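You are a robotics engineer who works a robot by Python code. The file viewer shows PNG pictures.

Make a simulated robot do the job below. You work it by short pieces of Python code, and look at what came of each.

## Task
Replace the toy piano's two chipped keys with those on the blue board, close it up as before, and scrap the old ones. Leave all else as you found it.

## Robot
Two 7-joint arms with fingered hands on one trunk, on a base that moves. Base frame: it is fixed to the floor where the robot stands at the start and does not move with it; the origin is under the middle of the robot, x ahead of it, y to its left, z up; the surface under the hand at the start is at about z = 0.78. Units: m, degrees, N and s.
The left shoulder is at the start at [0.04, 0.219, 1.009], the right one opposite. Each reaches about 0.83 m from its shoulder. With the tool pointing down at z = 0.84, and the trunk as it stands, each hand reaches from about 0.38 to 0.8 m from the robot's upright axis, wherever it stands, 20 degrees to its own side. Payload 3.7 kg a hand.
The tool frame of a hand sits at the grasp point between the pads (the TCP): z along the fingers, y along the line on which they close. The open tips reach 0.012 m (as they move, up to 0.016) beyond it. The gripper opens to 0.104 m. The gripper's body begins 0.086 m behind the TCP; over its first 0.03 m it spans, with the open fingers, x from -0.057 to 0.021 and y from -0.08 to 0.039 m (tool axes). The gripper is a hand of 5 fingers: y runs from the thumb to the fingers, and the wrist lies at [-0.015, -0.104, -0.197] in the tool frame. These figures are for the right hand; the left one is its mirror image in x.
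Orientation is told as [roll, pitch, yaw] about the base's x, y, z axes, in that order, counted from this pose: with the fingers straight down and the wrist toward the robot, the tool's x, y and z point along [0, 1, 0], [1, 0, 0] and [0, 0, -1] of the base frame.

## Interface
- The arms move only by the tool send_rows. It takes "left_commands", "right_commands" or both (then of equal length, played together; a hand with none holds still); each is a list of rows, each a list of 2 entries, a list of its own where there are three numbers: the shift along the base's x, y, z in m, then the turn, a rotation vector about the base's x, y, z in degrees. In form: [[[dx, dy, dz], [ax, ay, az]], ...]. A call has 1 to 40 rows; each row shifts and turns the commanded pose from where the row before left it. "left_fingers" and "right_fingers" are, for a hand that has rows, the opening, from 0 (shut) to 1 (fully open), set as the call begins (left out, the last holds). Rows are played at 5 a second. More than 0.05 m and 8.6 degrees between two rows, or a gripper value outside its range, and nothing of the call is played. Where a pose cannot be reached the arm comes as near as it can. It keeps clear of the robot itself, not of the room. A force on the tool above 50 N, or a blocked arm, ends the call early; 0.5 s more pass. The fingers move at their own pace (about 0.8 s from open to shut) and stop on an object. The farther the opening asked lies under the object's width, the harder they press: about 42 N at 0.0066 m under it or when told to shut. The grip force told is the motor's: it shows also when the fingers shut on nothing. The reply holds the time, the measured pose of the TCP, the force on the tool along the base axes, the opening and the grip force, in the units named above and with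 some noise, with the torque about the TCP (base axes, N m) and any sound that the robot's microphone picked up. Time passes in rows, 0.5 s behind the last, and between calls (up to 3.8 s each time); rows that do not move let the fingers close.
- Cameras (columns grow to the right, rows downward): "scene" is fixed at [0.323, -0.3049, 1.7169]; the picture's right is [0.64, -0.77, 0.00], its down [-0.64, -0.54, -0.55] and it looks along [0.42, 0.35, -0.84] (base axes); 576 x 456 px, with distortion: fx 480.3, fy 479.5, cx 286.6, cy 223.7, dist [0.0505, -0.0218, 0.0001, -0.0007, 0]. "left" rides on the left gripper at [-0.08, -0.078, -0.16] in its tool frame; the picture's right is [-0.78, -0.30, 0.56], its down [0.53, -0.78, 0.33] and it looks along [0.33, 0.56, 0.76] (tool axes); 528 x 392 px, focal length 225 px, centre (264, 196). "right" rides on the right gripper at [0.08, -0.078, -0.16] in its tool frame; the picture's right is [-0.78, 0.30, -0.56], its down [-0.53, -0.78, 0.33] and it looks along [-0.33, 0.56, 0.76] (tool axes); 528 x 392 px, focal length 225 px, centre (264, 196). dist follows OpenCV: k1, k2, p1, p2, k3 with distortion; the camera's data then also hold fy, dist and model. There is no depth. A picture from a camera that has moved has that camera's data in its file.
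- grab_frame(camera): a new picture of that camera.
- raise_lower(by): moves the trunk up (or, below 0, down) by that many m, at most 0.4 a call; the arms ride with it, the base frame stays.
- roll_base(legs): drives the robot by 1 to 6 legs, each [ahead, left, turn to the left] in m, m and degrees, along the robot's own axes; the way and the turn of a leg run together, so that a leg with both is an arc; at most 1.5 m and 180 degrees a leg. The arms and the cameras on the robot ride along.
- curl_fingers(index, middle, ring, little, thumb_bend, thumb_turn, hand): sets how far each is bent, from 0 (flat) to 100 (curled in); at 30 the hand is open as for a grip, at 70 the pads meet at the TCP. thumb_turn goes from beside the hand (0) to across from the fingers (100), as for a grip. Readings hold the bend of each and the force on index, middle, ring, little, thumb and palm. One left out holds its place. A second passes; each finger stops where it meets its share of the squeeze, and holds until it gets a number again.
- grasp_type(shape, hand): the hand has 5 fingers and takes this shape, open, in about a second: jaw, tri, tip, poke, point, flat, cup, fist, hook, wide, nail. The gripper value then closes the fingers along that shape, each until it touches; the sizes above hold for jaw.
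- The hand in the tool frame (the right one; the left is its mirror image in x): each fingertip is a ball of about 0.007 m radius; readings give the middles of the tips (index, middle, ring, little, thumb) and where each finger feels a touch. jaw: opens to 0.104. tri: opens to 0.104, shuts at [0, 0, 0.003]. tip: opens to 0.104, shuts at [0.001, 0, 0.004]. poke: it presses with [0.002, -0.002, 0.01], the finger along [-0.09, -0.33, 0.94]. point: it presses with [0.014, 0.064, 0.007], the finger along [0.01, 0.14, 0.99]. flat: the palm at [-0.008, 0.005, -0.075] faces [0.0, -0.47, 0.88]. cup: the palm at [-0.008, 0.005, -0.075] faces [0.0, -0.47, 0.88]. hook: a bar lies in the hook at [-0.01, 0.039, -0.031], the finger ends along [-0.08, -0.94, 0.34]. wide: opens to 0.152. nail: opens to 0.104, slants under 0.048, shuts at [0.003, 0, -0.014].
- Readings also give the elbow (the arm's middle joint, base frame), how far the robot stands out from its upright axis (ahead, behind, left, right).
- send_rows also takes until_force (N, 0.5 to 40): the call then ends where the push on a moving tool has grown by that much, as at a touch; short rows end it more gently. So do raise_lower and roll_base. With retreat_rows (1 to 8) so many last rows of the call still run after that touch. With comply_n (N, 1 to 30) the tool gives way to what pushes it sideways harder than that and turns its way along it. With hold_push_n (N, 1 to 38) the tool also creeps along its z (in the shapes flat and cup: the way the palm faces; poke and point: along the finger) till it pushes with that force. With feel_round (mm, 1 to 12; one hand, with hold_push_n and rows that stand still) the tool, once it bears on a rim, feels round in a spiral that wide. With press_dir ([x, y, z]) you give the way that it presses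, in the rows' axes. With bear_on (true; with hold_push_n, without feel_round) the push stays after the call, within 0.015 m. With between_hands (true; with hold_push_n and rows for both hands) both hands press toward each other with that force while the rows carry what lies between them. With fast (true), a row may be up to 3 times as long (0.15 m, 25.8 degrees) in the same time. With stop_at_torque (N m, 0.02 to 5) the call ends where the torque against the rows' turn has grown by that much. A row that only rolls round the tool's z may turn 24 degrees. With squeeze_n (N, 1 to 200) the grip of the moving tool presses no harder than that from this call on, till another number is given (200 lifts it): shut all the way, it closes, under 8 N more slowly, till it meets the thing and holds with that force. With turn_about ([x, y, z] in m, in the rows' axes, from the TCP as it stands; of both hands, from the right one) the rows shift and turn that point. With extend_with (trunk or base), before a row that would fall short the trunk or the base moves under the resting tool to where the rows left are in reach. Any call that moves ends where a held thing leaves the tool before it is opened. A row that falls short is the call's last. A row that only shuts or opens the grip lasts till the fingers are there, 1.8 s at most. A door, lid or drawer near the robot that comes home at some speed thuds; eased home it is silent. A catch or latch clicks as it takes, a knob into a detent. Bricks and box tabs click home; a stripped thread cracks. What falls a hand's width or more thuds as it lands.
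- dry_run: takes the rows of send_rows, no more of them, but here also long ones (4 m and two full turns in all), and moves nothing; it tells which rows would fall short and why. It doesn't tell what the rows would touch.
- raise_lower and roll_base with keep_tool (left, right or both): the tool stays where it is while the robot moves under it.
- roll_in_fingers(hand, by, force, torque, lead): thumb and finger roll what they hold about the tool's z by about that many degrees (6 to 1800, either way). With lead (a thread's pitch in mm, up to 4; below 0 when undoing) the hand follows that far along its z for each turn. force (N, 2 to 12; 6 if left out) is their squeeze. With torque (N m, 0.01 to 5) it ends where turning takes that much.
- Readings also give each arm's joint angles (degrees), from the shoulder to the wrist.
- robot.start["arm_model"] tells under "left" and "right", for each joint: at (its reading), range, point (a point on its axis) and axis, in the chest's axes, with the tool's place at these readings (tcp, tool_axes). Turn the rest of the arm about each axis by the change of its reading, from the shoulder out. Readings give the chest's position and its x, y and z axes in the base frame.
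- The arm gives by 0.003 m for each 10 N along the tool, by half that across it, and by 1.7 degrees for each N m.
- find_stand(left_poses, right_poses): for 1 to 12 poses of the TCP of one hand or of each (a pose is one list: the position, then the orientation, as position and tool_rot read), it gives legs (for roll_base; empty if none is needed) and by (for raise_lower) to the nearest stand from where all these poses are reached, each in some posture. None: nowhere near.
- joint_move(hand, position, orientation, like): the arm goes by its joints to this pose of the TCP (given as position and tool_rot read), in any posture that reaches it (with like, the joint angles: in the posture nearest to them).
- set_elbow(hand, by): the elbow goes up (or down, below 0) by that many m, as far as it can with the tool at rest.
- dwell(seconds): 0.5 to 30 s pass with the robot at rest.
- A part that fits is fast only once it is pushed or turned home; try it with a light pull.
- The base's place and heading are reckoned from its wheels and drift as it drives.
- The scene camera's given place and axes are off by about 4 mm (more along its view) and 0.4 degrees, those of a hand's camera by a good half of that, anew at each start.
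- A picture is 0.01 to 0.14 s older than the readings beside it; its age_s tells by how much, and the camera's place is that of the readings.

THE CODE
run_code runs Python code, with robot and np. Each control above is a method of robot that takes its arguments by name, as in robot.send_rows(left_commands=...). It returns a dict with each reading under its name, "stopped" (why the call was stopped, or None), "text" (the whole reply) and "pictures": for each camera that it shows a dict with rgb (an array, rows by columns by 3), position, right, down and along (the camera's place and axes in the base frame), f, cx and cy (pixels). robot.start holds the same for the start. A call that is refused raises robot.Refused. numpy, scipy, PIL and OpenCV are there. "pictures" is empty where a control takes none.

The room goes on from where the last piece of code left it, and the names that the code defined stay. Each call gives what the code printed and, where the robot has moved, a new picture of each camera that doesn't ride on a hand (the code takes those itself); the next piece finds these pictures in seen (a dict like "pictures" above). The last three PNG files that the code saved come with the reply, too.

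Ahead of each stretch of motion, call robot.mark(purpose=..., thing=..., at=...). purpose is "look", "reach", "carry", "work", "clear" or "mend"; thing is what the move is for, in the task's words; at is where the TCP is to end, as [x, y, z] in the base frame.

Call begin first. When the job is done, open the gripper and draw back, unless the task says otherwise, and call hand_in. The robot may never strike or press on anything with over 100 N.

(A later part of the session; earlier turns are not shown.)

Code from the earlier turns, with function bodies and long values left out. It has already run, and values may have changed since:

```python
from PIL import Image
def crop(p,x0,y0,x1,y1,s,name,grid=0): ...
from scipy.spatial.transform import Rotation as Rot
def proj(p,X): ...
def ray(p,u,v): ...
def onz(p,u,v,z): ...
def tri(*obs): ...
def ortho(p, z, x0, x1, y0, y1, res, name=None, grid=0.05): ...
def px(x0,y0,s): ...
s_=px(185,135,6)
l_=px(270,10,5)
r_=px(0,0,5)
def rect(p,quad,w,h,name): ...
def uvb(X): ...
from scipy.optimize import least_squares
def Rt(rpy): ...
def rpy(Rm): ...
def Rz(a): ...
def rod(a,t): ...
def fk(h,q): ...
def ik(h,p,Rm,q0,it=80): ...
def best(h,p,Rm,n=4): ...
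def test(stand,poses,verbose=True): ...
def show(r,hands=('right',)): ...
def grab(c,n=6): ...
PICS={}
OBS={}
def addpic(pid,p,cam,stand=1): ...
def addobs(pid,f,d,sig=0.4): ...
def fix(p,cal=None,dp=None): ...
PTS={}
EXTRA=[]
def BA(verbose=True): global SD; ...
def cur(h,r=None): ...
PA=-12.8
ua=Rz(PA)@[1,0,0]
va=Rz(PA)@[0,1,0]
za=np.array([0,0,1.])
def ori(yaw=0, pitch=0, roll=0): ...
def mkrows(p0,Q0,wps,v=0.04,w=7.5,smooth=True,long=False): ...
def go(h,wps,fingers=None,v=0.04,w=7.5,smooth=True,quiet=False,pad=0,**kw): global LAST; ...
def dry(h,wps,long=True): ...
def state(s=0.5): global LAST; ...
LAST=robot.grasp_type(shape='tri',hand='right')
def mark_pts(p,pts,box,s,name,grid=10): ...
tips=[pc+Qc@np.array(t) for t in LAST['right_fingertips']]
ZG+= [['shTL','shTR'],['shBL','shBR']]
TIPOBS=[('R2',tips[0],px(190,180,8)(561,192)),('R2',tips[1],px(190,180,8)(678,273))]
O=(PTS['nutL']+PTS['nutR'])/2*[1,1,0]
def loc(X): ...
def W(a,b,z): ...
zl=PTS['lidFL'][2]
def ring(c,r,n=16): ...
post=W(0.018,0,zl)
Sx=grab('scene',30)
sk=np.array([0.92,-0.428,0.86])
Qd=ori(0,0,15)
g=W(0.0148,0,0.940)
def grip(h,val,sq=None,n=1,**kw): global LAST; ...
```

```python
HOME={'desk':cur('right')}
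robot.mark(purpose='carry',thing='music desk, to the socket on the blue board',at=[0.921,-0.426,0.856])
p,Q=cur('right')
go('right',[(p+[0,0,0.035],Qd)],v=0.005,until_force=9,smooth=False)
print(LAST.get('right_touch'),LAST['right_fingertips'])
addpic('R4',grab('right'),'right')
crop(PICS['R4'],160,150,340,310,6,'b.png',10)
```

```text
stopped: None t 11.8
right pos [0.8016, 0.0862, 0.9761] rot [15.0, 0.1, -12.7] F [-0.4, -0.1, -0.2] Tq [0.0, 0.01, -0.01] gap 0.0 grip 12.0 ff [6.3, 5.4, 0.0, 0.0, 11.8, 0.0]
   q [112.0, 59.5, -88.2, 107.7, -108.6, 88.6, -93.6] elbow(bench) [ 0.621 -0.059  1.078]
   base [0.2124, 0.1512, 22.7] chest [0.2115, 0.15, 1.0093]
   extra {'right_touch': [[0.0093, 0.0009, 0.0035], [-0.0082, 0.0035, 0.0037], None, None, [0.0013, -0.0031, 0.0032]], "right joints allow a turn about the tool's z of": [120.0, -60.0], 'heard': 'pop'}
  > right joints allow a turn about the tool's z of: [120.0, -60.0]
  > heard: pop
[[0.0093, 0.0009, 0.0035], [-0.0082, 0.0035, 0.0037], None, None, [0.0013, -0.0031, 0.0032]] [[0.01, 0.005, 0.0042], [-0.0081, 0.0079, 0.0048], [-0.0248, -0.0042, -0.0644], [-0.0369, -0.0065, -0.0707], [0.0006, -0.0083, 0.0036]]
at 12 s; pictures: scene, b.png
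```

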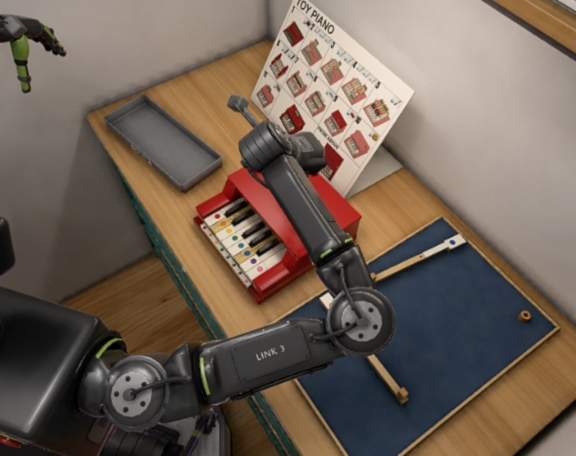

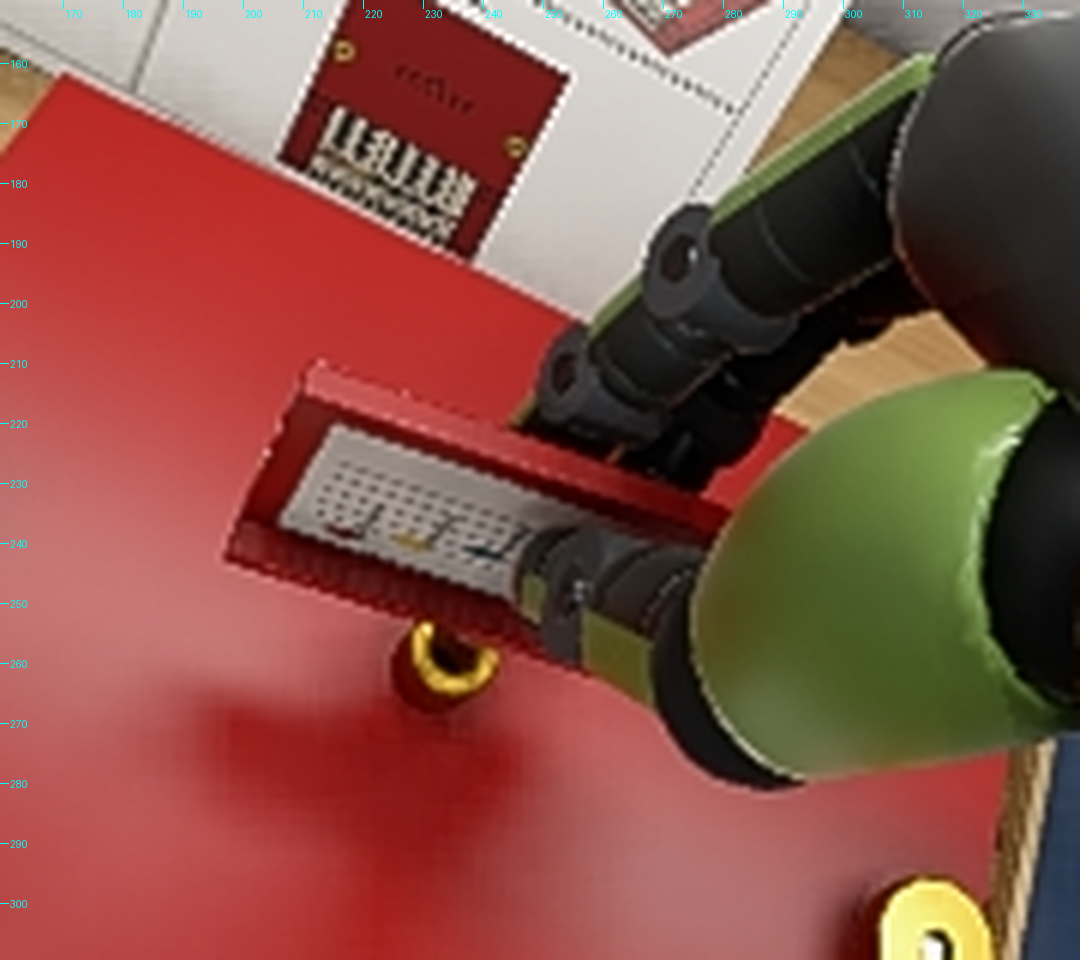

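```python
def onplane(p,u,v,X0,n):
    d=ray(p,u,v); return p['position']+d*((X0-p['position'])@n)/(d@n)
f3=px(160,150,6)
c3=fix(PICS['R3'])
q3={'sTL':((338,392),.0122),'sBL':((298,497),.0122),'n1':((357,505),.0122),'n2':((420,525),.0122),'n3':((489,543),.0122),'tb':((322,334),.017)}
DM={k:loc(onplane(c3,*f3(*q),W(a,0,0),ua))-[.0148,0,.9] for k,(q,a) in q3.items()}
DM['ledge']=loc(onz(c3,*f3(241,523),.902))-[.0148,0,.9]
print(DM)
def fitdesk(pid,f,obs,r,init):
    c=fix(PICS[pid]); p,Q=cur('right',r); tch=r['right_touch']
    def un(x): return init[0]+x[:3],Rot.from_rotvec(x[3:]).as_matrix()@init[1]
    def res(x):
        t,M=un(x); o=[(proj(c,t+M@DM[k])-f(*q))/.4 for k,q in obs.items()]
        for i,s in ((0,.0022),(1,.0022),(4,-.0026)):
            if tch[i]: o.append([((M.T@(p+Q@tch[i]-t))[0]-s)/.0005])
        o.append(x[:3]/.004); o.append(x[3:]/.15)
        return np.concatenate(o)
    s=least_squares(res,np.zeros(6),x_scale=[1e-3]*3+[1e-2]*3); t,M=un(s.x)
    print('res',np.round(s.fun,1)); print('shift',s.x[:3],'rot',Rot.from_matrix(Rz(-PA)@M).as_euler('xyz',degrees=True))
    return Q.T@(t-p),Q.T@M
p,Q=cur('right')
dt,dM=fitdesk('R4',f3,{'sTL':(330,423),'sBL':(279,526),'ledge':(223,556),'n1':(344,532),'n2':(411,543),'n3':(485,552),'tb':(316,361)},LAST,(W(.0148,0,.9)+p-HOME['desk'][0],Rz(PA)))
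c4=fix(PICS['R4'])
for z in (.888,.892,.896): print(z,loc(onz(c4,*f3(455,657),z)))
def place(t,M,X,Mw,pt=np.zeros(3)):
    # tool pose that puts the held thing's point pt at X with axes Mw
    Q=Mw@M.T; return X-Q@(t+M@pt),Q
SK=np.array([0.9225,-0.4264,0.8075])
pp,QQ=place(dt,dM,SK+[0,0,0.035],Rz(PA-42)); print(pp,rpy(QQ))
dry('right',[(p+[0,-.05,.01],Q),(pp+[0,0,.02],QQ),(pp,QQ),(pp-[0,0,.035],QQ)])
```

```text
{'sTL': array([-0.0026,  0.0397,  0.0472]), 'sBL': array([-0.0026,  0.039 ,  0.0052]), 'n1': array([-0.0026,  0.0303,  0.0125]), 'n2': array([-0.0026,  0.0204,  0.0156]), 'n3': array([-0.0026,  0.01  ,  0.0205]), 'tb': array([0.0022, 0.0448, 0.0511]), 'ledge': array([-0.009 ,  0.0452,  0.002 ])}
res [ 1.5 -0.9  0.2 -0.1  0.   0.9 -0.  -1.5  0.  -0.2 -0.4  0.8 -1.3  1.  -0.3  0.9 -0.5 -0.3  0.5  0.1  0.3  0.1  0.8]
shift [-0.0011  0.0019  0.0005] rot [2.5663 1.6731 7.158 ]
0.888 [ 0.0147 -0.001   0.888 ]
0.892 [ 0.0135 -0.0005  0.892 ]
0.896 [0.0123 0.0001 0.896 ]
[ 0.9218 -0.4267  0.8823] [ 12.6574  -1.8742 -61.7843]
every row is in reach
right fingertips at the last pose, as now bent (base frame): [[0.933, -0.426, 0.844], [0.919, -0.437, 0.84], [0.884, -0.44, 0.904], [0.872, -0.444, 0.907], [0.918, -0.42, 0.843]]
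at 12 s; pictures: scene
```

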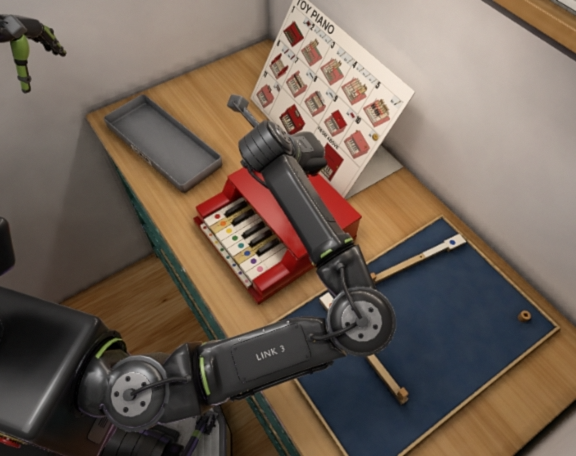

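```python
pp,QQ=place(dt,dM,SK+[0,0,0.045],Rz(PA-42))
p,Q=cur('right')
go('right',[(p+[0.02,-.10,.0],Rz(-8)@Q),(pp+[-0.01,0.03,.03],QQ),(pp,QQ,0.02)],v=0.04)
print(LAST['right_fingertips'])
addpic('R5',grab('right'),'right'); addpic('S5',grab('scene'),'scene')
crop(PICS['R5'],0,0,528,392,2,'a.png',20)
crop(PICS['R5'],160,150,340,310,6,'b.png',10)
crop(PICS['S5'],456,230,576,360,8,'c.png',10)
```

```text
stopped: None t 16.1
right pos [0.9232, -0.4265, 0.8915] rot [12.7, -2.1, -61.6] F [0.1, -0.3, -0.2] Tq [0.04, 0.03, 0.0] gap 0.0 grip 11.7 ff [6.5, 5.1, 0.0, 0.1, 11.5, 0.0]
   q [100.3, 75.3, -88.0, 42.0, -121.1, 66.3, -122.7] elbow(bench) [ 0.591 -0.129  1.032]
   base [0.2124, 0.1512, 22.7] chest [0.2132, 0.1478, 1.0119]
   extra {'right_touch': [[0.0092, 0.0013, 0.0049], [-0.0095, 0.0021, 0.004], None, None, [-0.0003, -0.0034, 0.003]], "right joints allow a turn about the tool's z of": [20.0, -30.0]}
  > right joints allow a turn about the tool's z of: [20.0, -30.0]
[[0.01, 0.005, 0.0042], [-0.0092, 0.008, 0.0046], [-0.0248, -0.0042, -0.0644], [-0.0369, -0.0065, -0.0707], [0.0006, -0.0083, 0.0036]]
at 16 s; pictures: scene, a.png, b.png, c.png
```

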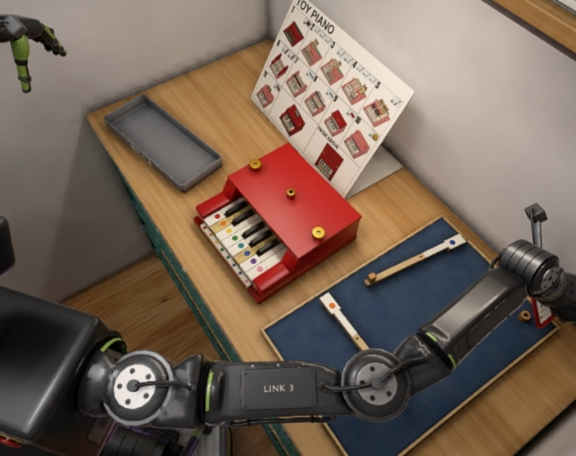

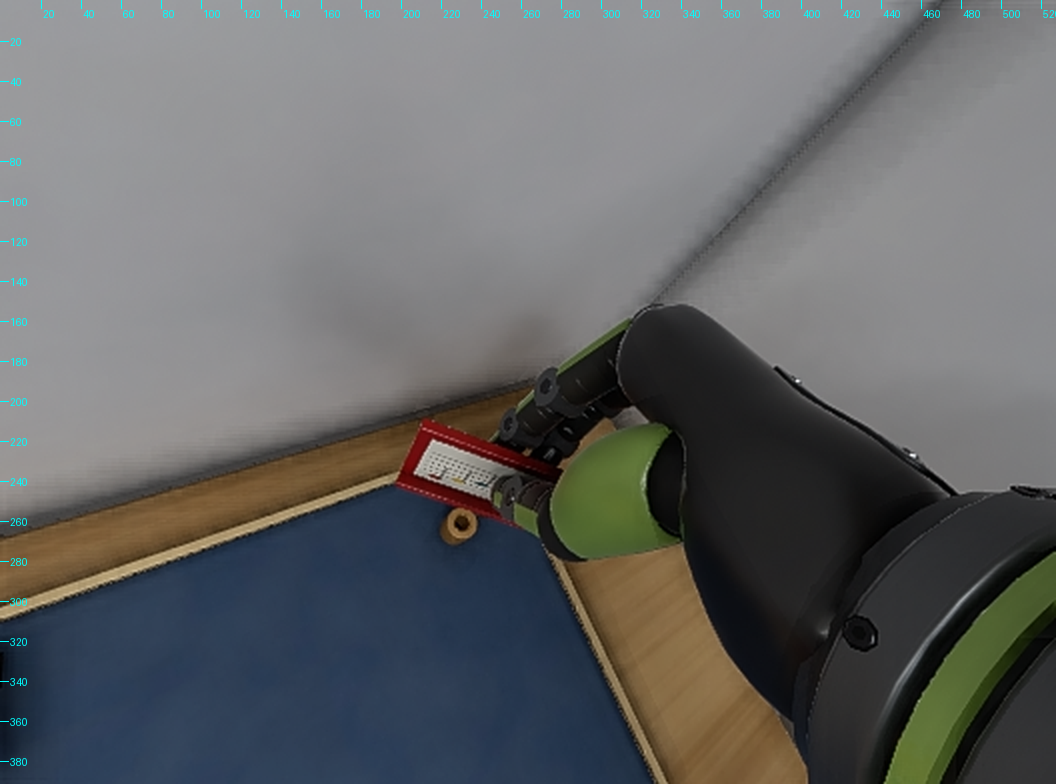

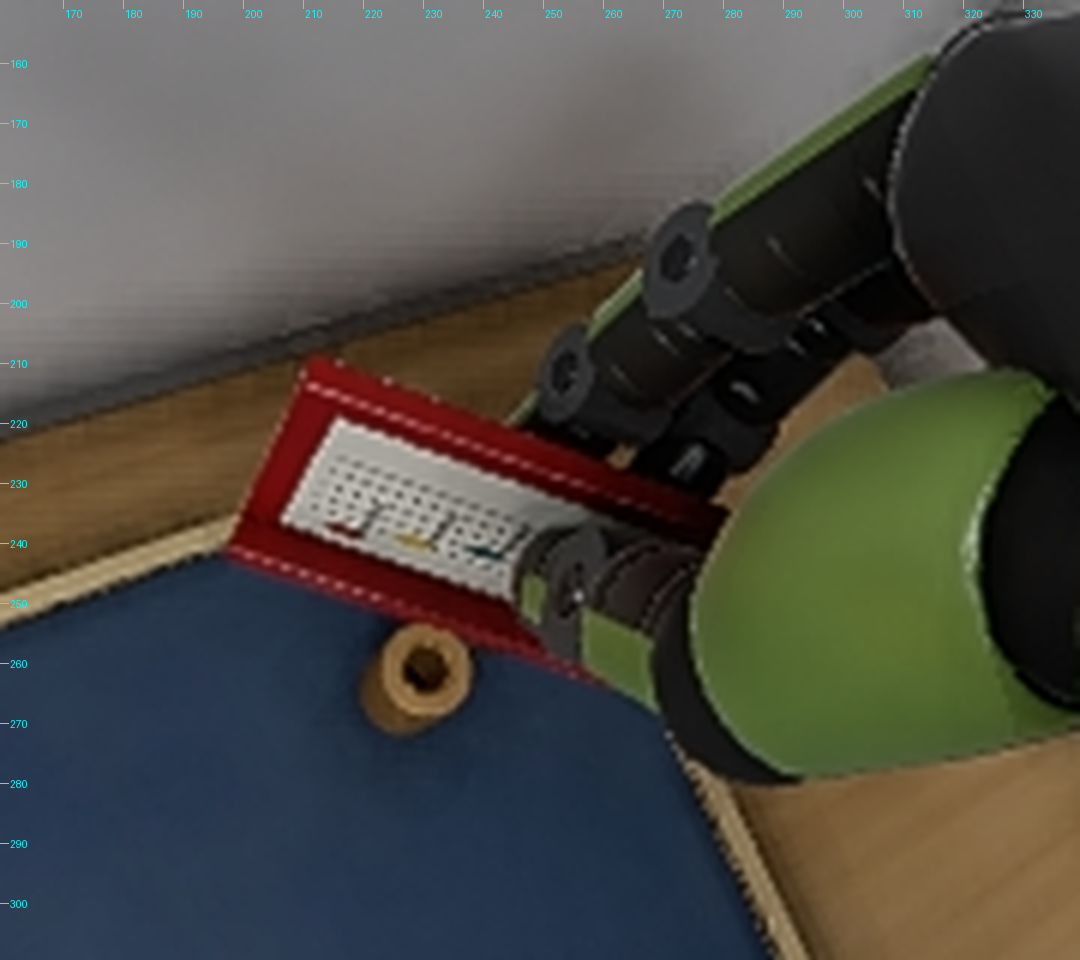

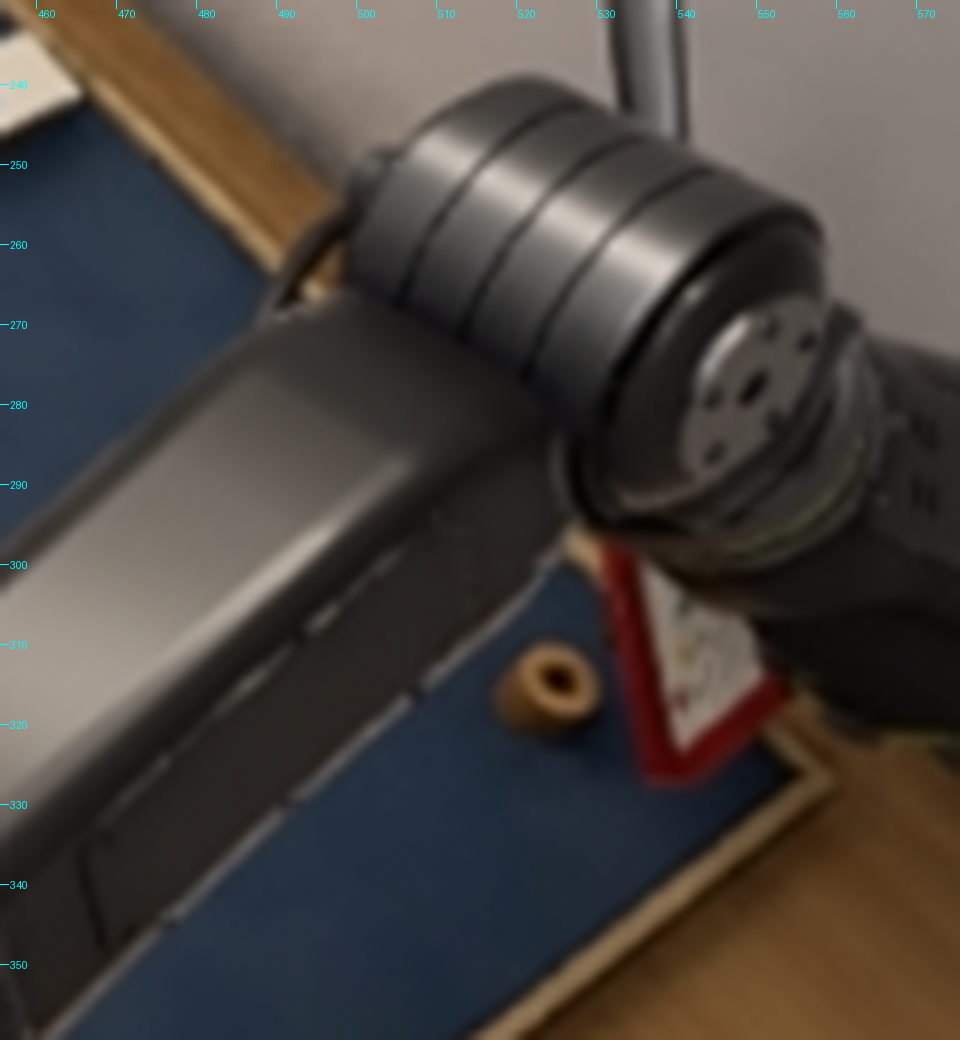

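```python
addobs('S0',px(505,297,18),{'sock':(374,323)},.2); addobs('R5',f3,{'sock':(427,668)},.25)
addobs('S0',s_,{},.3)
crop(PICS['S5'],281,183,301,203,30,'a.png',5)
im=PICS['S5']['rgb'][300:330,515:545].astype(float); Image.fromarray((255*(im/255)**0.5).astype(np.uint8)).resize((750,750),Image.LANCZOS).save('b.png')
BA(); print(PTS['sock'],SD['sock'])
p,Q=cur('right')
dt,dM=fitdesk('R5',f3,{'sTL':(334,416),'sBL':(280,521),'ledge':(226,549),'n1':(345,529),'n2':(415,541),'n3':(487,552),'tb':(315,354)},LAST,(p+Q@dt,Q@dM))
print('desk origin',p+Q@dt,'peg tip',p+Q@(dt+dM@[0,0,-.02]))
pts=[p+Q@(dt+dM@np.array(x)) for x in ([-.0026,-.0303,.0125],[-.0026,-.0204,.0156],[-.0026,-.01,.0205],[-.0026,-.0395,.0052],[0,0,-.01],[0,0,-.02])]
mark_pts(fix(PICS['S5']),pts,(510,290,565,335),16,'c.png')
```

```text
scene [-0.1 -2.3  4.2] [-0.25  0.03 -0.46]
left [-0.5 -0.3  0.3] [ 0.12 -0.12  0.07]
right [0.9 0.6 0.9] [-0.1  -0.01 -0.16]
sd right [0.6 0.5 1.3] [0.11 0.13 0.13] st [0.0004 0.0001 0.0032]
L0 rms 0.55 [('baseFL', np.float64(2.3))]
L1 rms 0.10 []
R0 rms 0.50 [('baseFR', np.float64(1.7)), ('baseFL', np.float64(1.2)), ('deskTR', np.float64(1.1))]
R1 rms 0.40 [('deskTR', np.float64(1.2))]
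R2 rms 0.41 [('lidFL', np.float64(1.0))]
R5 rms 0.03 []
S0 rms 0.53 [('shTR', np.float64(2.1)), ('shBL', np.float64(1.1))]
[ 0.9224 -0.4243  0.8068] [0.0007 0.0014 0.0035]
res [ 0.4 -1.   1.1  0.1  0.1  1.4  0.5 -1.7 -1.1 -0.4 -1.1  0.2  0.2  0.9  1.3 -0.3 -0.2 -0.4  0.  -0.1  0.   0.1 -0.2]
shift [-0.0015  0.0002 -0.0002] rot [ -0.5777   0.2576 -43.3715]
desk origin [ 0.9225 -0.4261  0.8514] peg tip [ 0.9223 -0.4262  0.8314]
at 16 s; pictures: a.png, b.png, c.png
```

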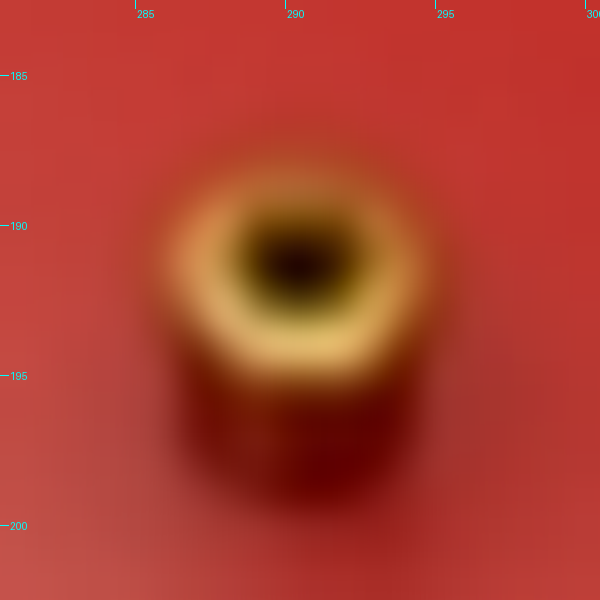

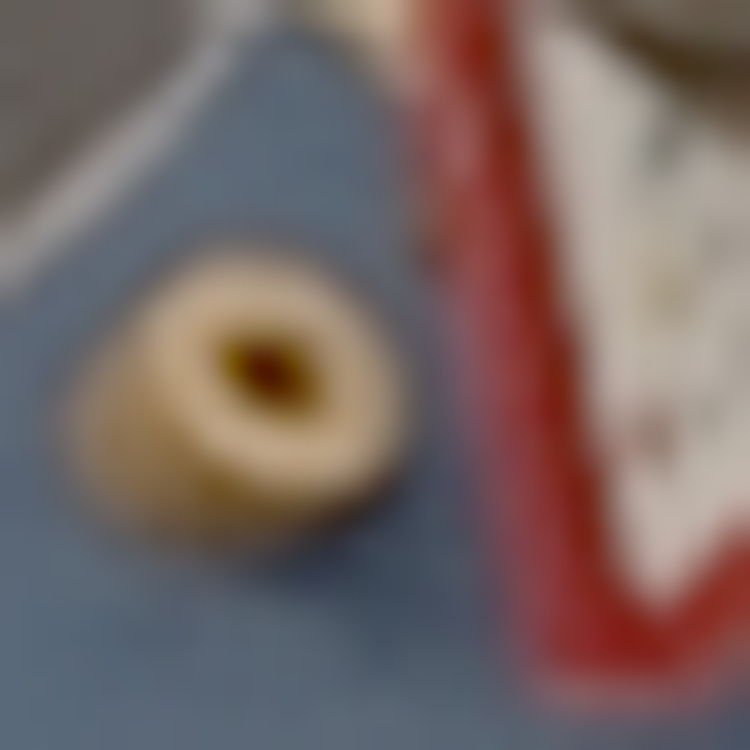

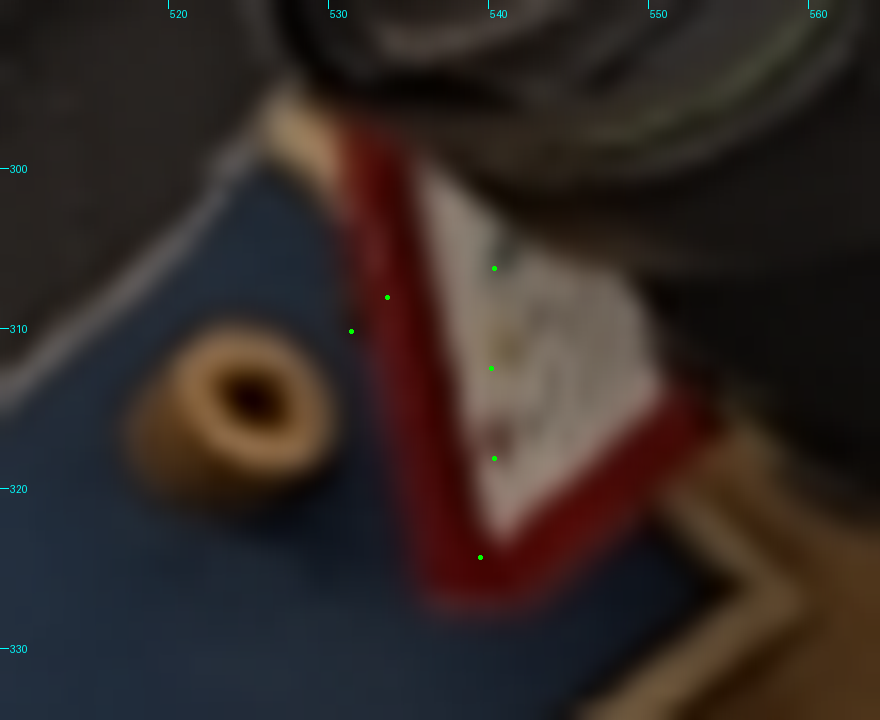

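```python
u,v,_=OBS[('S0','sock')]
X,e=tri((fix(PICS['S0']),u-.5,v+1.1),(fix(PICS['R5']),*OBS[('R5','sock')][:2])); print(X,e)
SK=(X+PTS['sock'])/2; print(SK)
Mw=Rz(PA-43.4)
pp,QQ=place(dt,dM,SK+[0,0,0.027],Mw)
go('right',[(pp,QQ)],v=0.01)
p,Q=cur('right'); print(p-pp)
go('right',[(pp-[0,0,0.022],QQ)],v=0.002,until_force=3,smooth=False)
p,Q=cur('right'); print('origin',p+Q@dt-SK)
addpic('R6',grab('right'),'right'); crop(PICS['R6'],160,150,340,310,6,'b.png',10)
crop(grab('scene'),496,280,576,350,10,'c.png',10)
```

```text
[ 0.9223 -0.4254  0.8028] [array([0.1, 0. ]), array([-0.1,  0.2])]
[ 0.9224 -0.4248  0.8048]
stopped: None t 17.0
right pos [0.9209, -0.4257, 0.8729] rot [13.2, -1.8, -61.6] F [0.4, -0.5, -0.5] Tq [0.0, 0.02, -0.05] gap 0.0 grip 12.0 ff [6.5, 5.0, 0.0, 0.1, 11.5, 0.0]
   q [97.2, 77.0, -88.5, 44.7, -119.8, 64.1, -119.9] elbow(bench) [ 0.587 -0.14   1.026]
   base [0.2124, 0.1512, 22.7] chest [0.2132, 0.1478, 1.0119]
   extra {'right_touch': [[0.0099, 0.0008, 0.0035], [-0.0095, 0.0024, 0.0038], None, None, [0.0003, -0.0027, 0.003]], "right joints allow a turn about the tool's z of": [20.0, -30.0]}
  > right joints allow a turn about the tool's z of: [20.0, -30.0]
[-0.0017 -0.0004  0.001 ]
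stopped: stopped in row 12 (right hand): the force on the tool changed by as much as was asked; the commanded pose now lies on the row's line, as far along as the tool got t 20.1
right pos [0.9214, -0.4263, 0.8514] rot [13.4, -2.3, -61.7] F [0.7, -0.2, 0.4] Tq [-0.02, -0.03, -0.03] gap 0.0 grip 12.0 ff [6.9, 5.0, 0.0, 0.0, 11.5, 0.1]
   q [94.0, 77.6, -89.2, 45.6, -118.9, 61.2, -117.7] elbow(bench) [ 0.588 -0.138  1.018]
   base [0.2124, 0.1512, 22.7] chest [0.213, 0.1479, 1.0119]
   extra {'right_touch': [[0.008, 0.0015, 0.0049], [-0.0093, 0.0031, 0.0031], None, None, [0.0005, -0.0022, 0.0032]], "right joints allow a turn about the tool's z of": [30.0, -30.0], 'stopped in row 12 (right hand)': "the force on the tool changed by as much as was asked; the commanded pose now lies on the row's line, as far along as the tool got"}
  > right joints allow a turn about the tool's z of: [30.0, -30.0]
  > stopped in row 12 (right hand): the force on the tool changed by as much as was asked; the commanded pose now lies on the row's line, as far along as the tool got
origin [-0.0012 -0.001   0.0065]
at 20 s; pictures: scene, b.png, c.png
```

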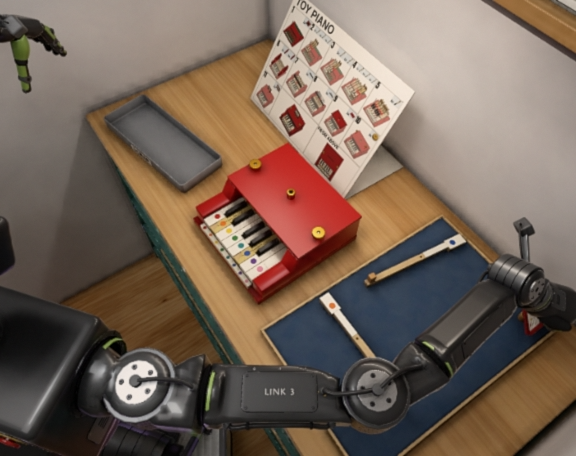

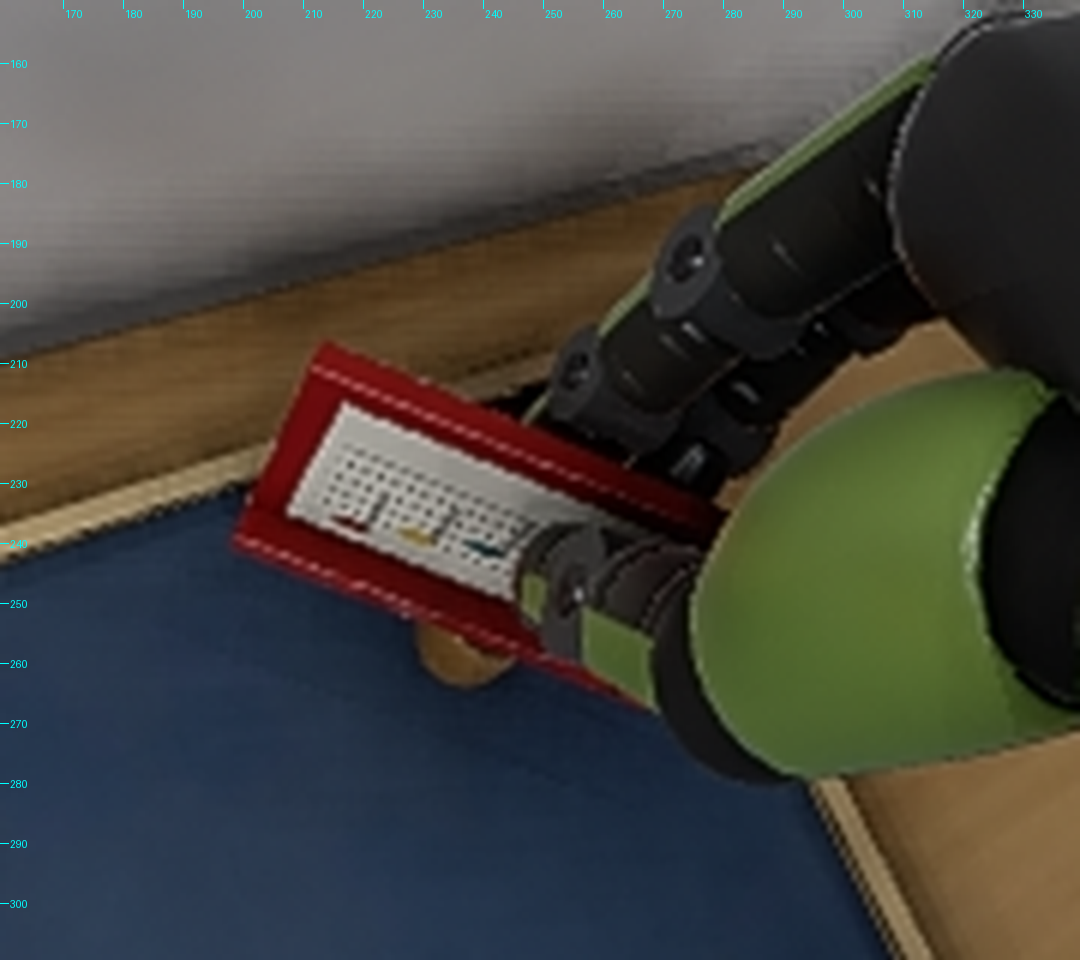

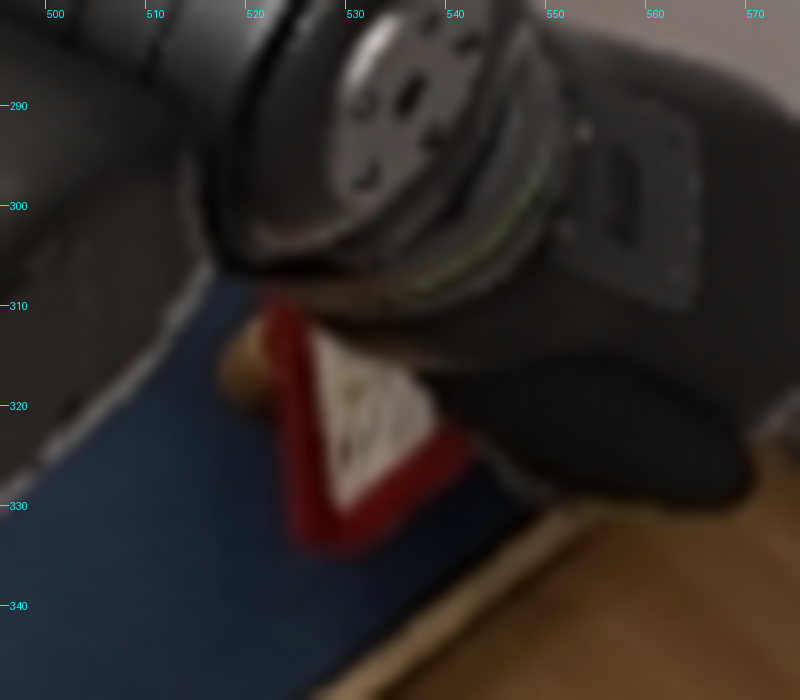

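```python
PARK={'desk':cur('right')}; DESKH=(dt,dM)
p,Q=cur('right')
robot.mark(purpose='clear',thing='music desk',at=list(map(float,p+[0,0,.05])))
grip('right',0.28,n=1)
go('right',[(p+[0,0,.045],Q)],v=0.02)
addpic('R7',grab('right'),'right'); crop(PICS['R7'],160,150,340,310,5,'a.png',10)
nR=PTS['nutR'].copy()
robot.mark(purpose='reach',thing='right lid nut',at=list(map(float,nR)))
Qn=ori(0,0,0)
go('right',[(p+[-0.04,0.08,.085],Rz(10)@Q),(nR+[0.0,-0.03,0.06],Qn),(nR+[0,0,0.04],Qn,0.025)],v=0.045)
LAST=robot.grasp_type(shape='tip',hand='right'); print(LAST['right_fingertips'],LAST['right_bend'])
addpic('R8',grab('right'),'right'); crop(PICS['R8'],0,0,528,392,2,'b.png',20)
crop(PICS['L0'],405,35,440,70,20,'c.png',5)
```

```text
stopped: None t 21.6
right pos [0.9213, -0.4264, 0.8511] rot [13.2, -2.3, -61.7] F [0.0, 0.1, -0.7] Tq [0.06, 0.0, 0.02] gap 0.0293 grip 0.0 ff [0.0, 0.0, 0.1, 0.0, 0.0, 0.0]
   q [93.9, 77.6, -89.2, 45.7, -119.0, 61.2, -117.6] elbow(bench) [ 0.588 -0.138  1.018]
   base [0.2124, 0.1512, 22.7] chest [0.2131, 0.1478, 1.0119]
   extra {'left_mean force': [0.07, 0.21, -0.11], 'right_mean force': [0.28, -0.14, 0.35], "right joints allow a turn about the tool's z of": [30.0, -30.0]}
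   tips [[0.0086, 0.0214, 0.0042], [-0.0076, 0.0205, 0.0032], [-0.0251, -0.0071, -0.0556], [-0.0377, -0.0085, -0.0637], [0.0004, -0.0238, 0.0027]]
stopped: None t 22.7
right pos [0.922, -0.4258, 0.8965] rot [13.3, -2.6, -61.7] F [-0.6, -0.3, 0.1] Tq [-0.03, 0.01, 0.03] gap 0.0293 grip 0.0 ff [0.0, 0.1, 0.0, 0.0, 0.0, 0.0]
   q [100.0, 76.3, -86.5, 44.2, -122.6, 66.8, -121.6] elbow(bench) [ 0.587 -0.134  1.029]
   base [0.2124, 0.1512, 22.7] chest [0.2131, 0.148, 1.0119]
   extra {"right joints allow a turn about the tool's z of": [20.0, -30.0]}
  > right joints allow a turn about the tool's z of: [20.0, -30.0]
stopped: None t 25.6
right pos [0.7632, -0.0189, 0.9285] rot [0.0, 0.0, -12.7] F [-0.6, 0.7, -0.3] Tq [0.0, 0.0, 0.0] gap 0.0293 grip 0.1 ff [0.1, 0.0, 0.1, 0.0, 0.1, 0.0]
   q [103.9, 72.6, -83.0, 119.0, -113.5, 98.7, -104.3] elbow(bench) [ 0.598 -0.12   1.044]
   base [0.2124, 0.1512, 22.7] chest [0.213, 0.1489, 1.0125]
   extra {"right joints allow a turn about the tool's z of": [140.0, -50.0]}
  > right joints allow a turn about the tool's z of: [140.0, -50.0]
[[0.0011, 0.0546, 0.004], [-0.0092, -0.0035, -0.0417], [-0.0251, -0.0071, -0.0556], [-0.0357, -0.0077, -0.0623], [0.0008, -0.0588, 0.0025]] [32.0, 90.0, 95.0, 96.0, 34.0, 98.0]
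at 28 s; pictures: scene, a.png, b.png, c.png
```

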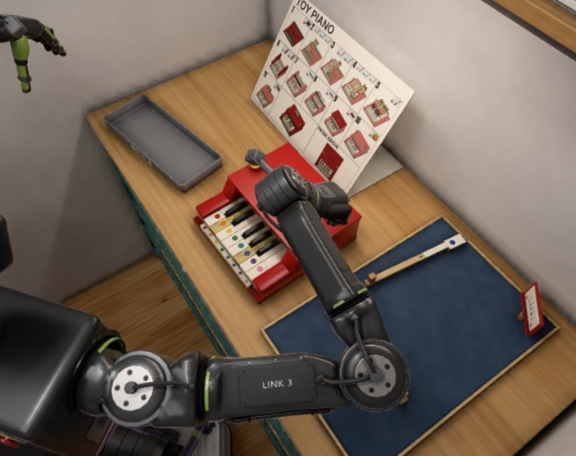

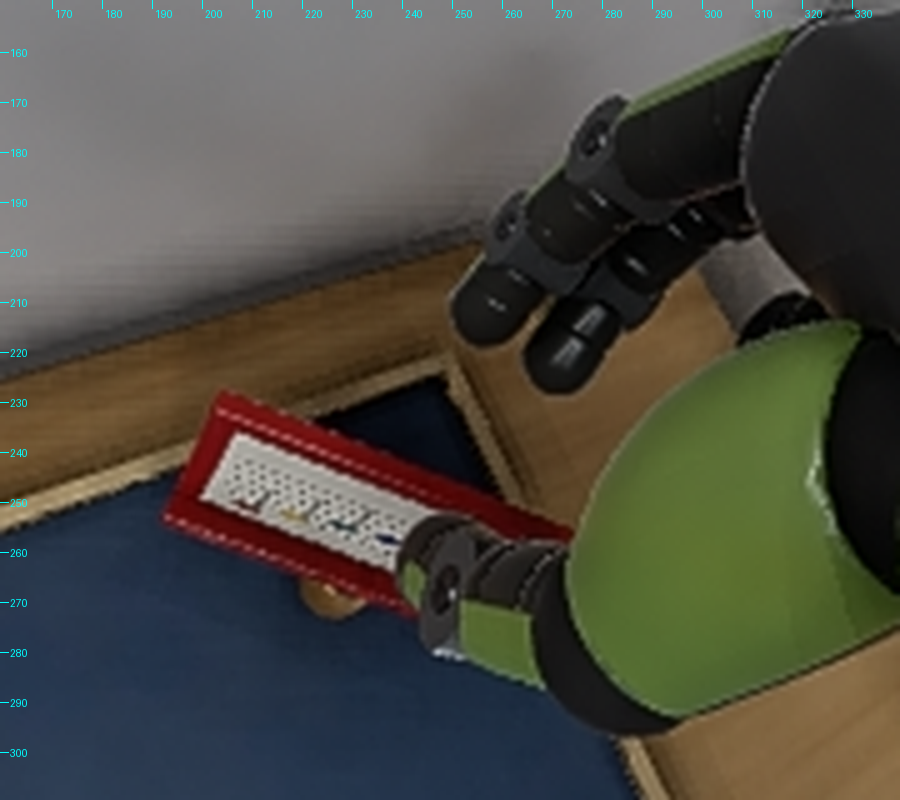

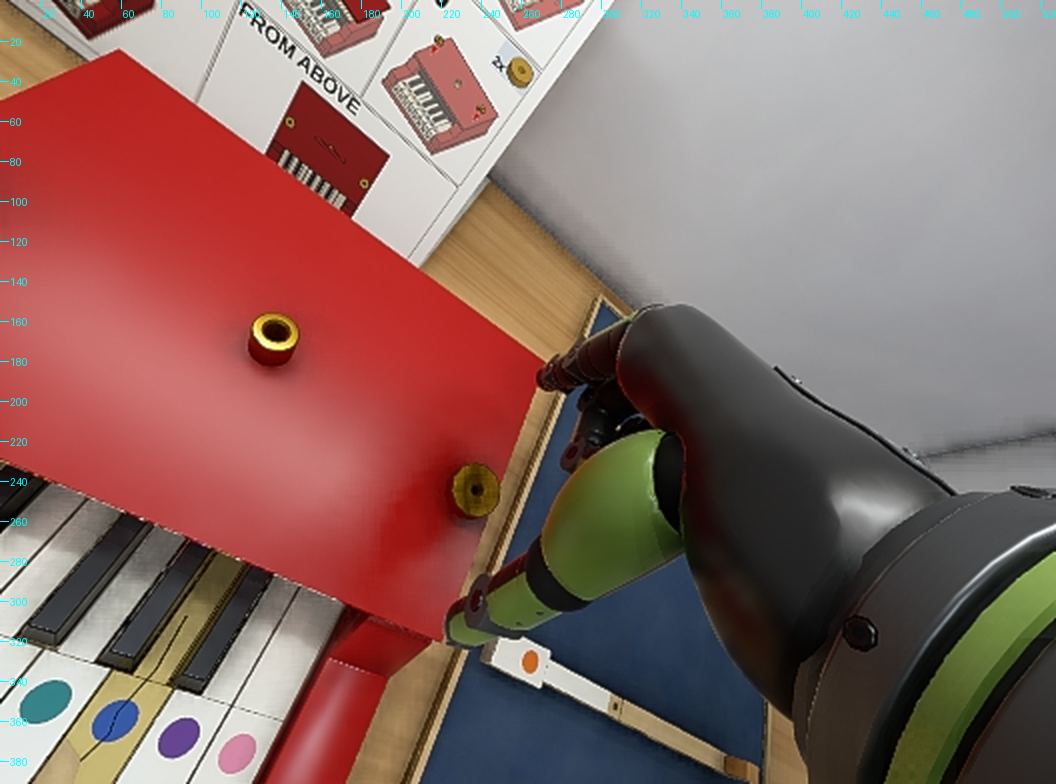

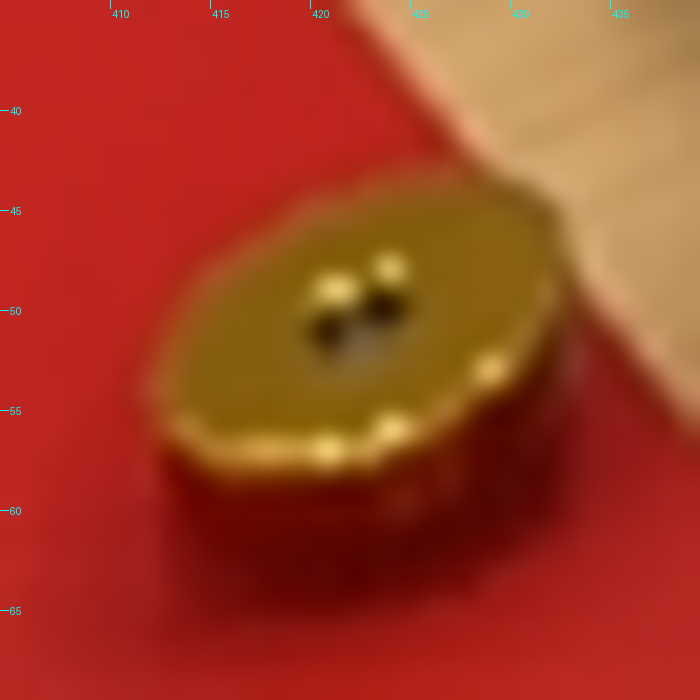

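```python
crop(PICS['R8'],115,140,275,280,7,'a.png',10)
crop(PICS['R8'],0,280,180,392,7,'b.png',10)
crop(PICS['R8'],220,290,400,392,7,'c.png',10)
```

```text
at 28 s; pictures: a.png, b.png, c.png
```

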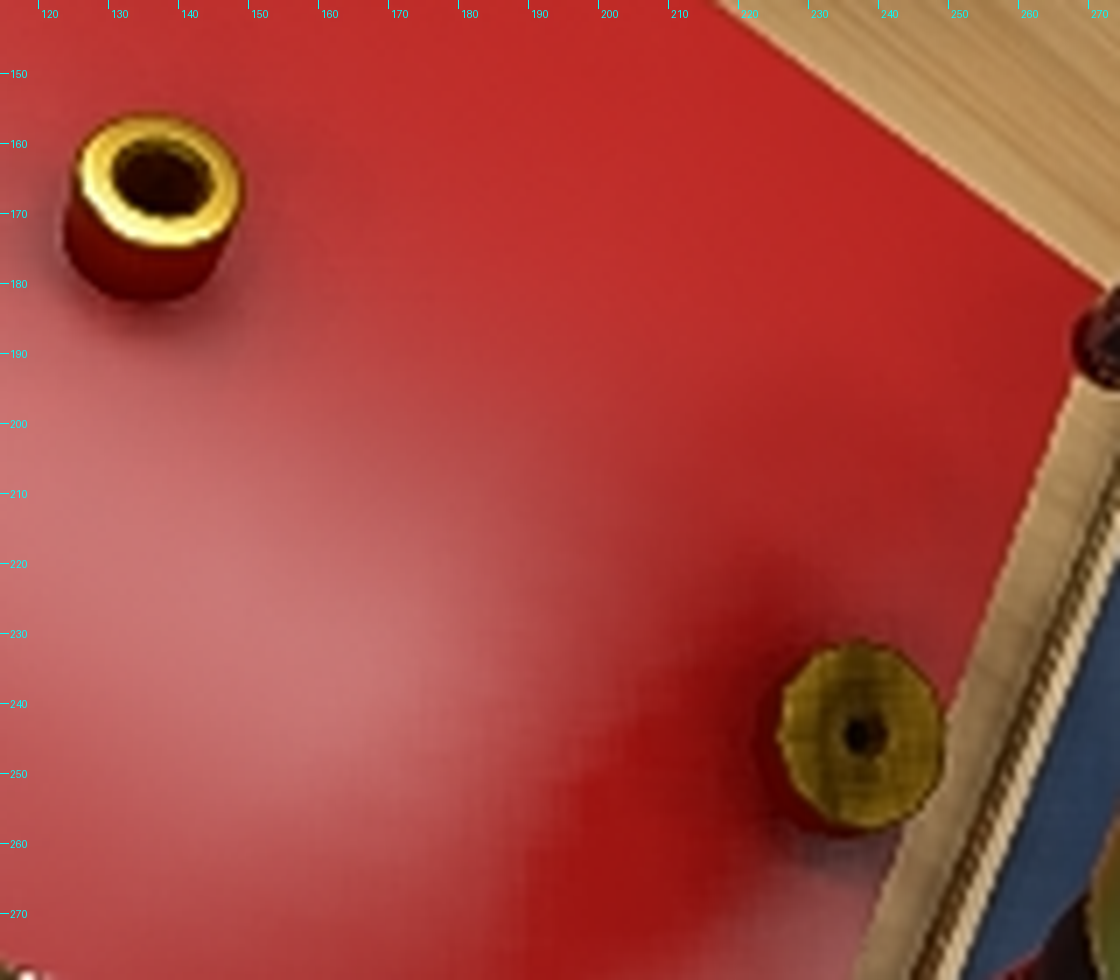

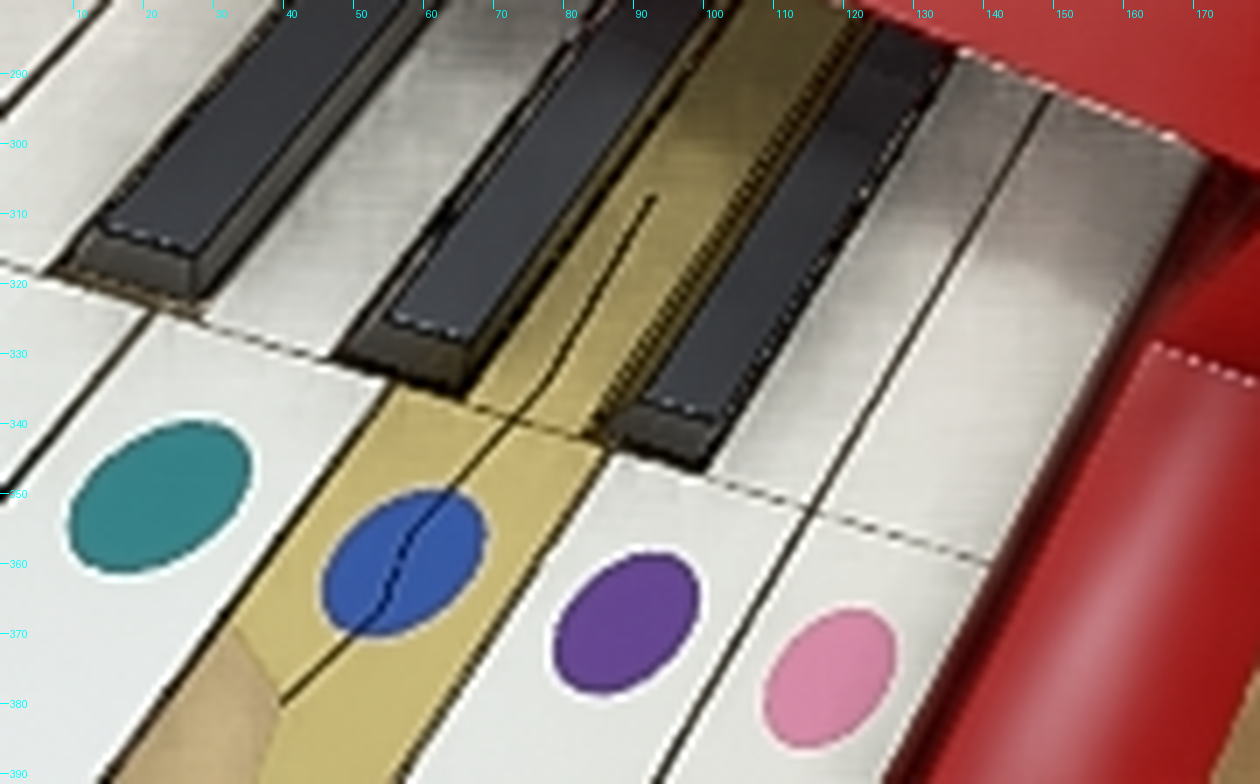

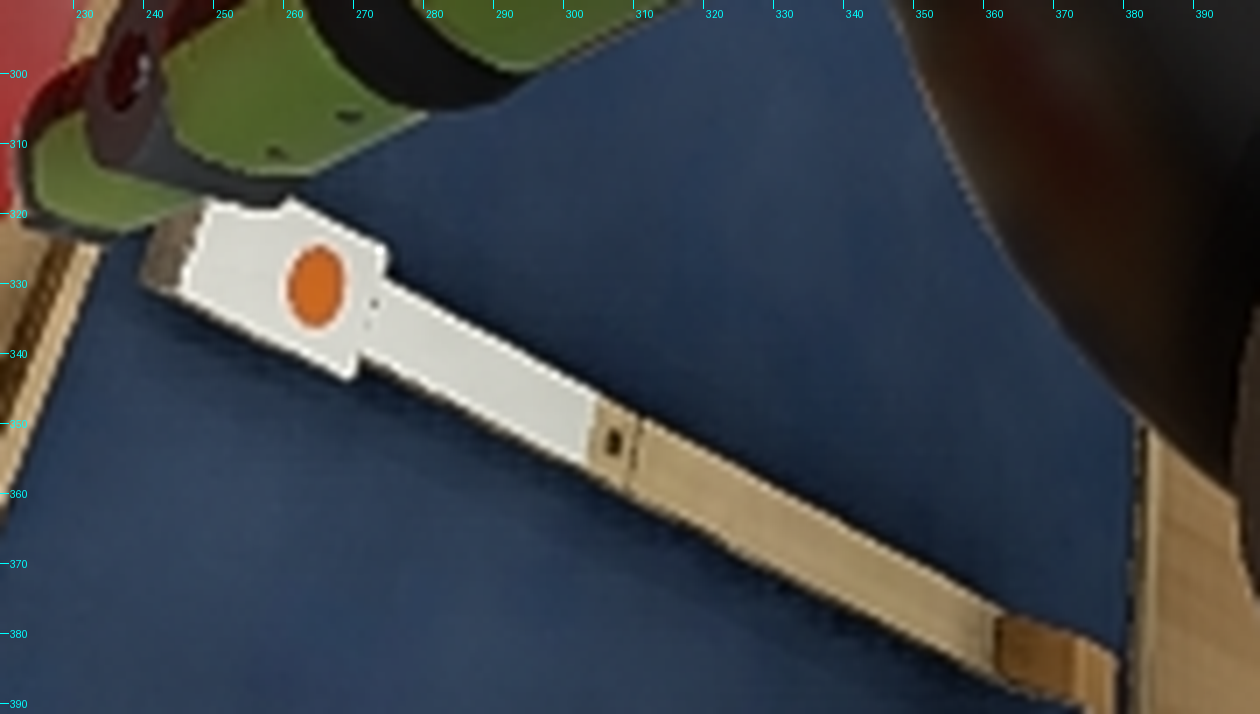

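```python
addobs('R8',px(115,140,7),{'nutR':(862,735),'post':(161,179)},.3)
addobs('R8',px(0,280,7),{'teal':(161,496),'blue':(405,562),'purple':(627,622),'pink':(830,677)},.3)
addobs('R8',px(220,290,7),{'Odot':(316,286),'Ohole':(614,441)},.3)
addobs('R8',px(0,0,2),{'lidBL':(120,49)},.7)
addobs('S0',px(281,183,30),{'post':(298,264)},.3)
addobs('R4',f3,{'post':(455,658,.6)},.3)
addobs('R4',f3,{'lidBL':(66,72,.6)},.3)
addobs('R3',px(0,0,2),{'nutL':(257,436),'nutR':(667,614),'lidBL':(340,291),'lidFL':(121,562),'red':(161,764),'Odot':(732,769),'cardBL':(73,160)},.6)
BA()
for k in ['nutL','nutR','post','lidFL','lidFR','lidBL','lidBR','red','pink']: print(k,loc(PTS[k]),np.round(SD[k]*1e3,1))
c=fix(PICS['R8']); print([np.linalg.norm(onz(c,*px(115,140,7)(*q),PTS['nutR'][2])-PTS['nutR']) for q in ((778,735),(946,740),(860,641),(865,830))])
```

```text
scene [-3.8 -3.8  4.5] [-0.3   0.19 -0.44]
left [-0.3 -0.3 -0.1] [ 0.16 -0.09  0.04]
right [0.5 0.6 0.4] [-0.1   0.09 -0.16]
sd right [0.5 0.5 1.1] [0.1  0.11 0.11] st [0.0004 0.0018 0.0019]
L0 rms 0.57 [('baseFL', np.float64(2.3))]
L1 rms 0.19 []
R0 rms 0.50 [('baseFR', np.float64(1.7)), ('baseFL', np.float64(1.2)), ('deskTR', np.float64(1.0))]
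R1 rms 0.40 [('deskTR', np.float64(1.2))]
R2 rms 0.44 []
R3 rms 0.35 []
R4 rms 0.68 []
R5 rms 0.01 []
R8 rms 0.23 []
S0 rms 0.53 [('shTR', np.float64(2.0)), ('shBL', np.float64(1.2))]
nutL [-0.001   0.1122  0.8903] [0.8 0.6 1.3]
nutR [-0.0012 -0.1115  0.8904] [0.7 0.6 1.3]
post [0.0131 0.0001 0.8965] [1.1 0.6 2. ]
lidFL [-0.0647  0.1295  0.8763] [0.9 0.7 1.4]
lidFR [-0.0646 -0.129   0.8762] [0.8 0.8 1.3]
lidBL [0.1036 0.1297 0.8763] [1.2 0.7 1.4]
lidBR [ 0.1029 -0.1289  0.8763] [1.3 0.9 1.4]
red [-0.1274  0.0826  0.8283] [0.8 0.6 1.3]
pink [-0.1276 -0.0814  0.8284] [0.7 0.6 1.3]
[np.float64(0.01252768336240902), np.float64(0.013937159281815752), np.float64(0.013439282546268045), np.float64(0.012807538912915696)]
at 28 s; pictures: none, as the robot has not moved
```

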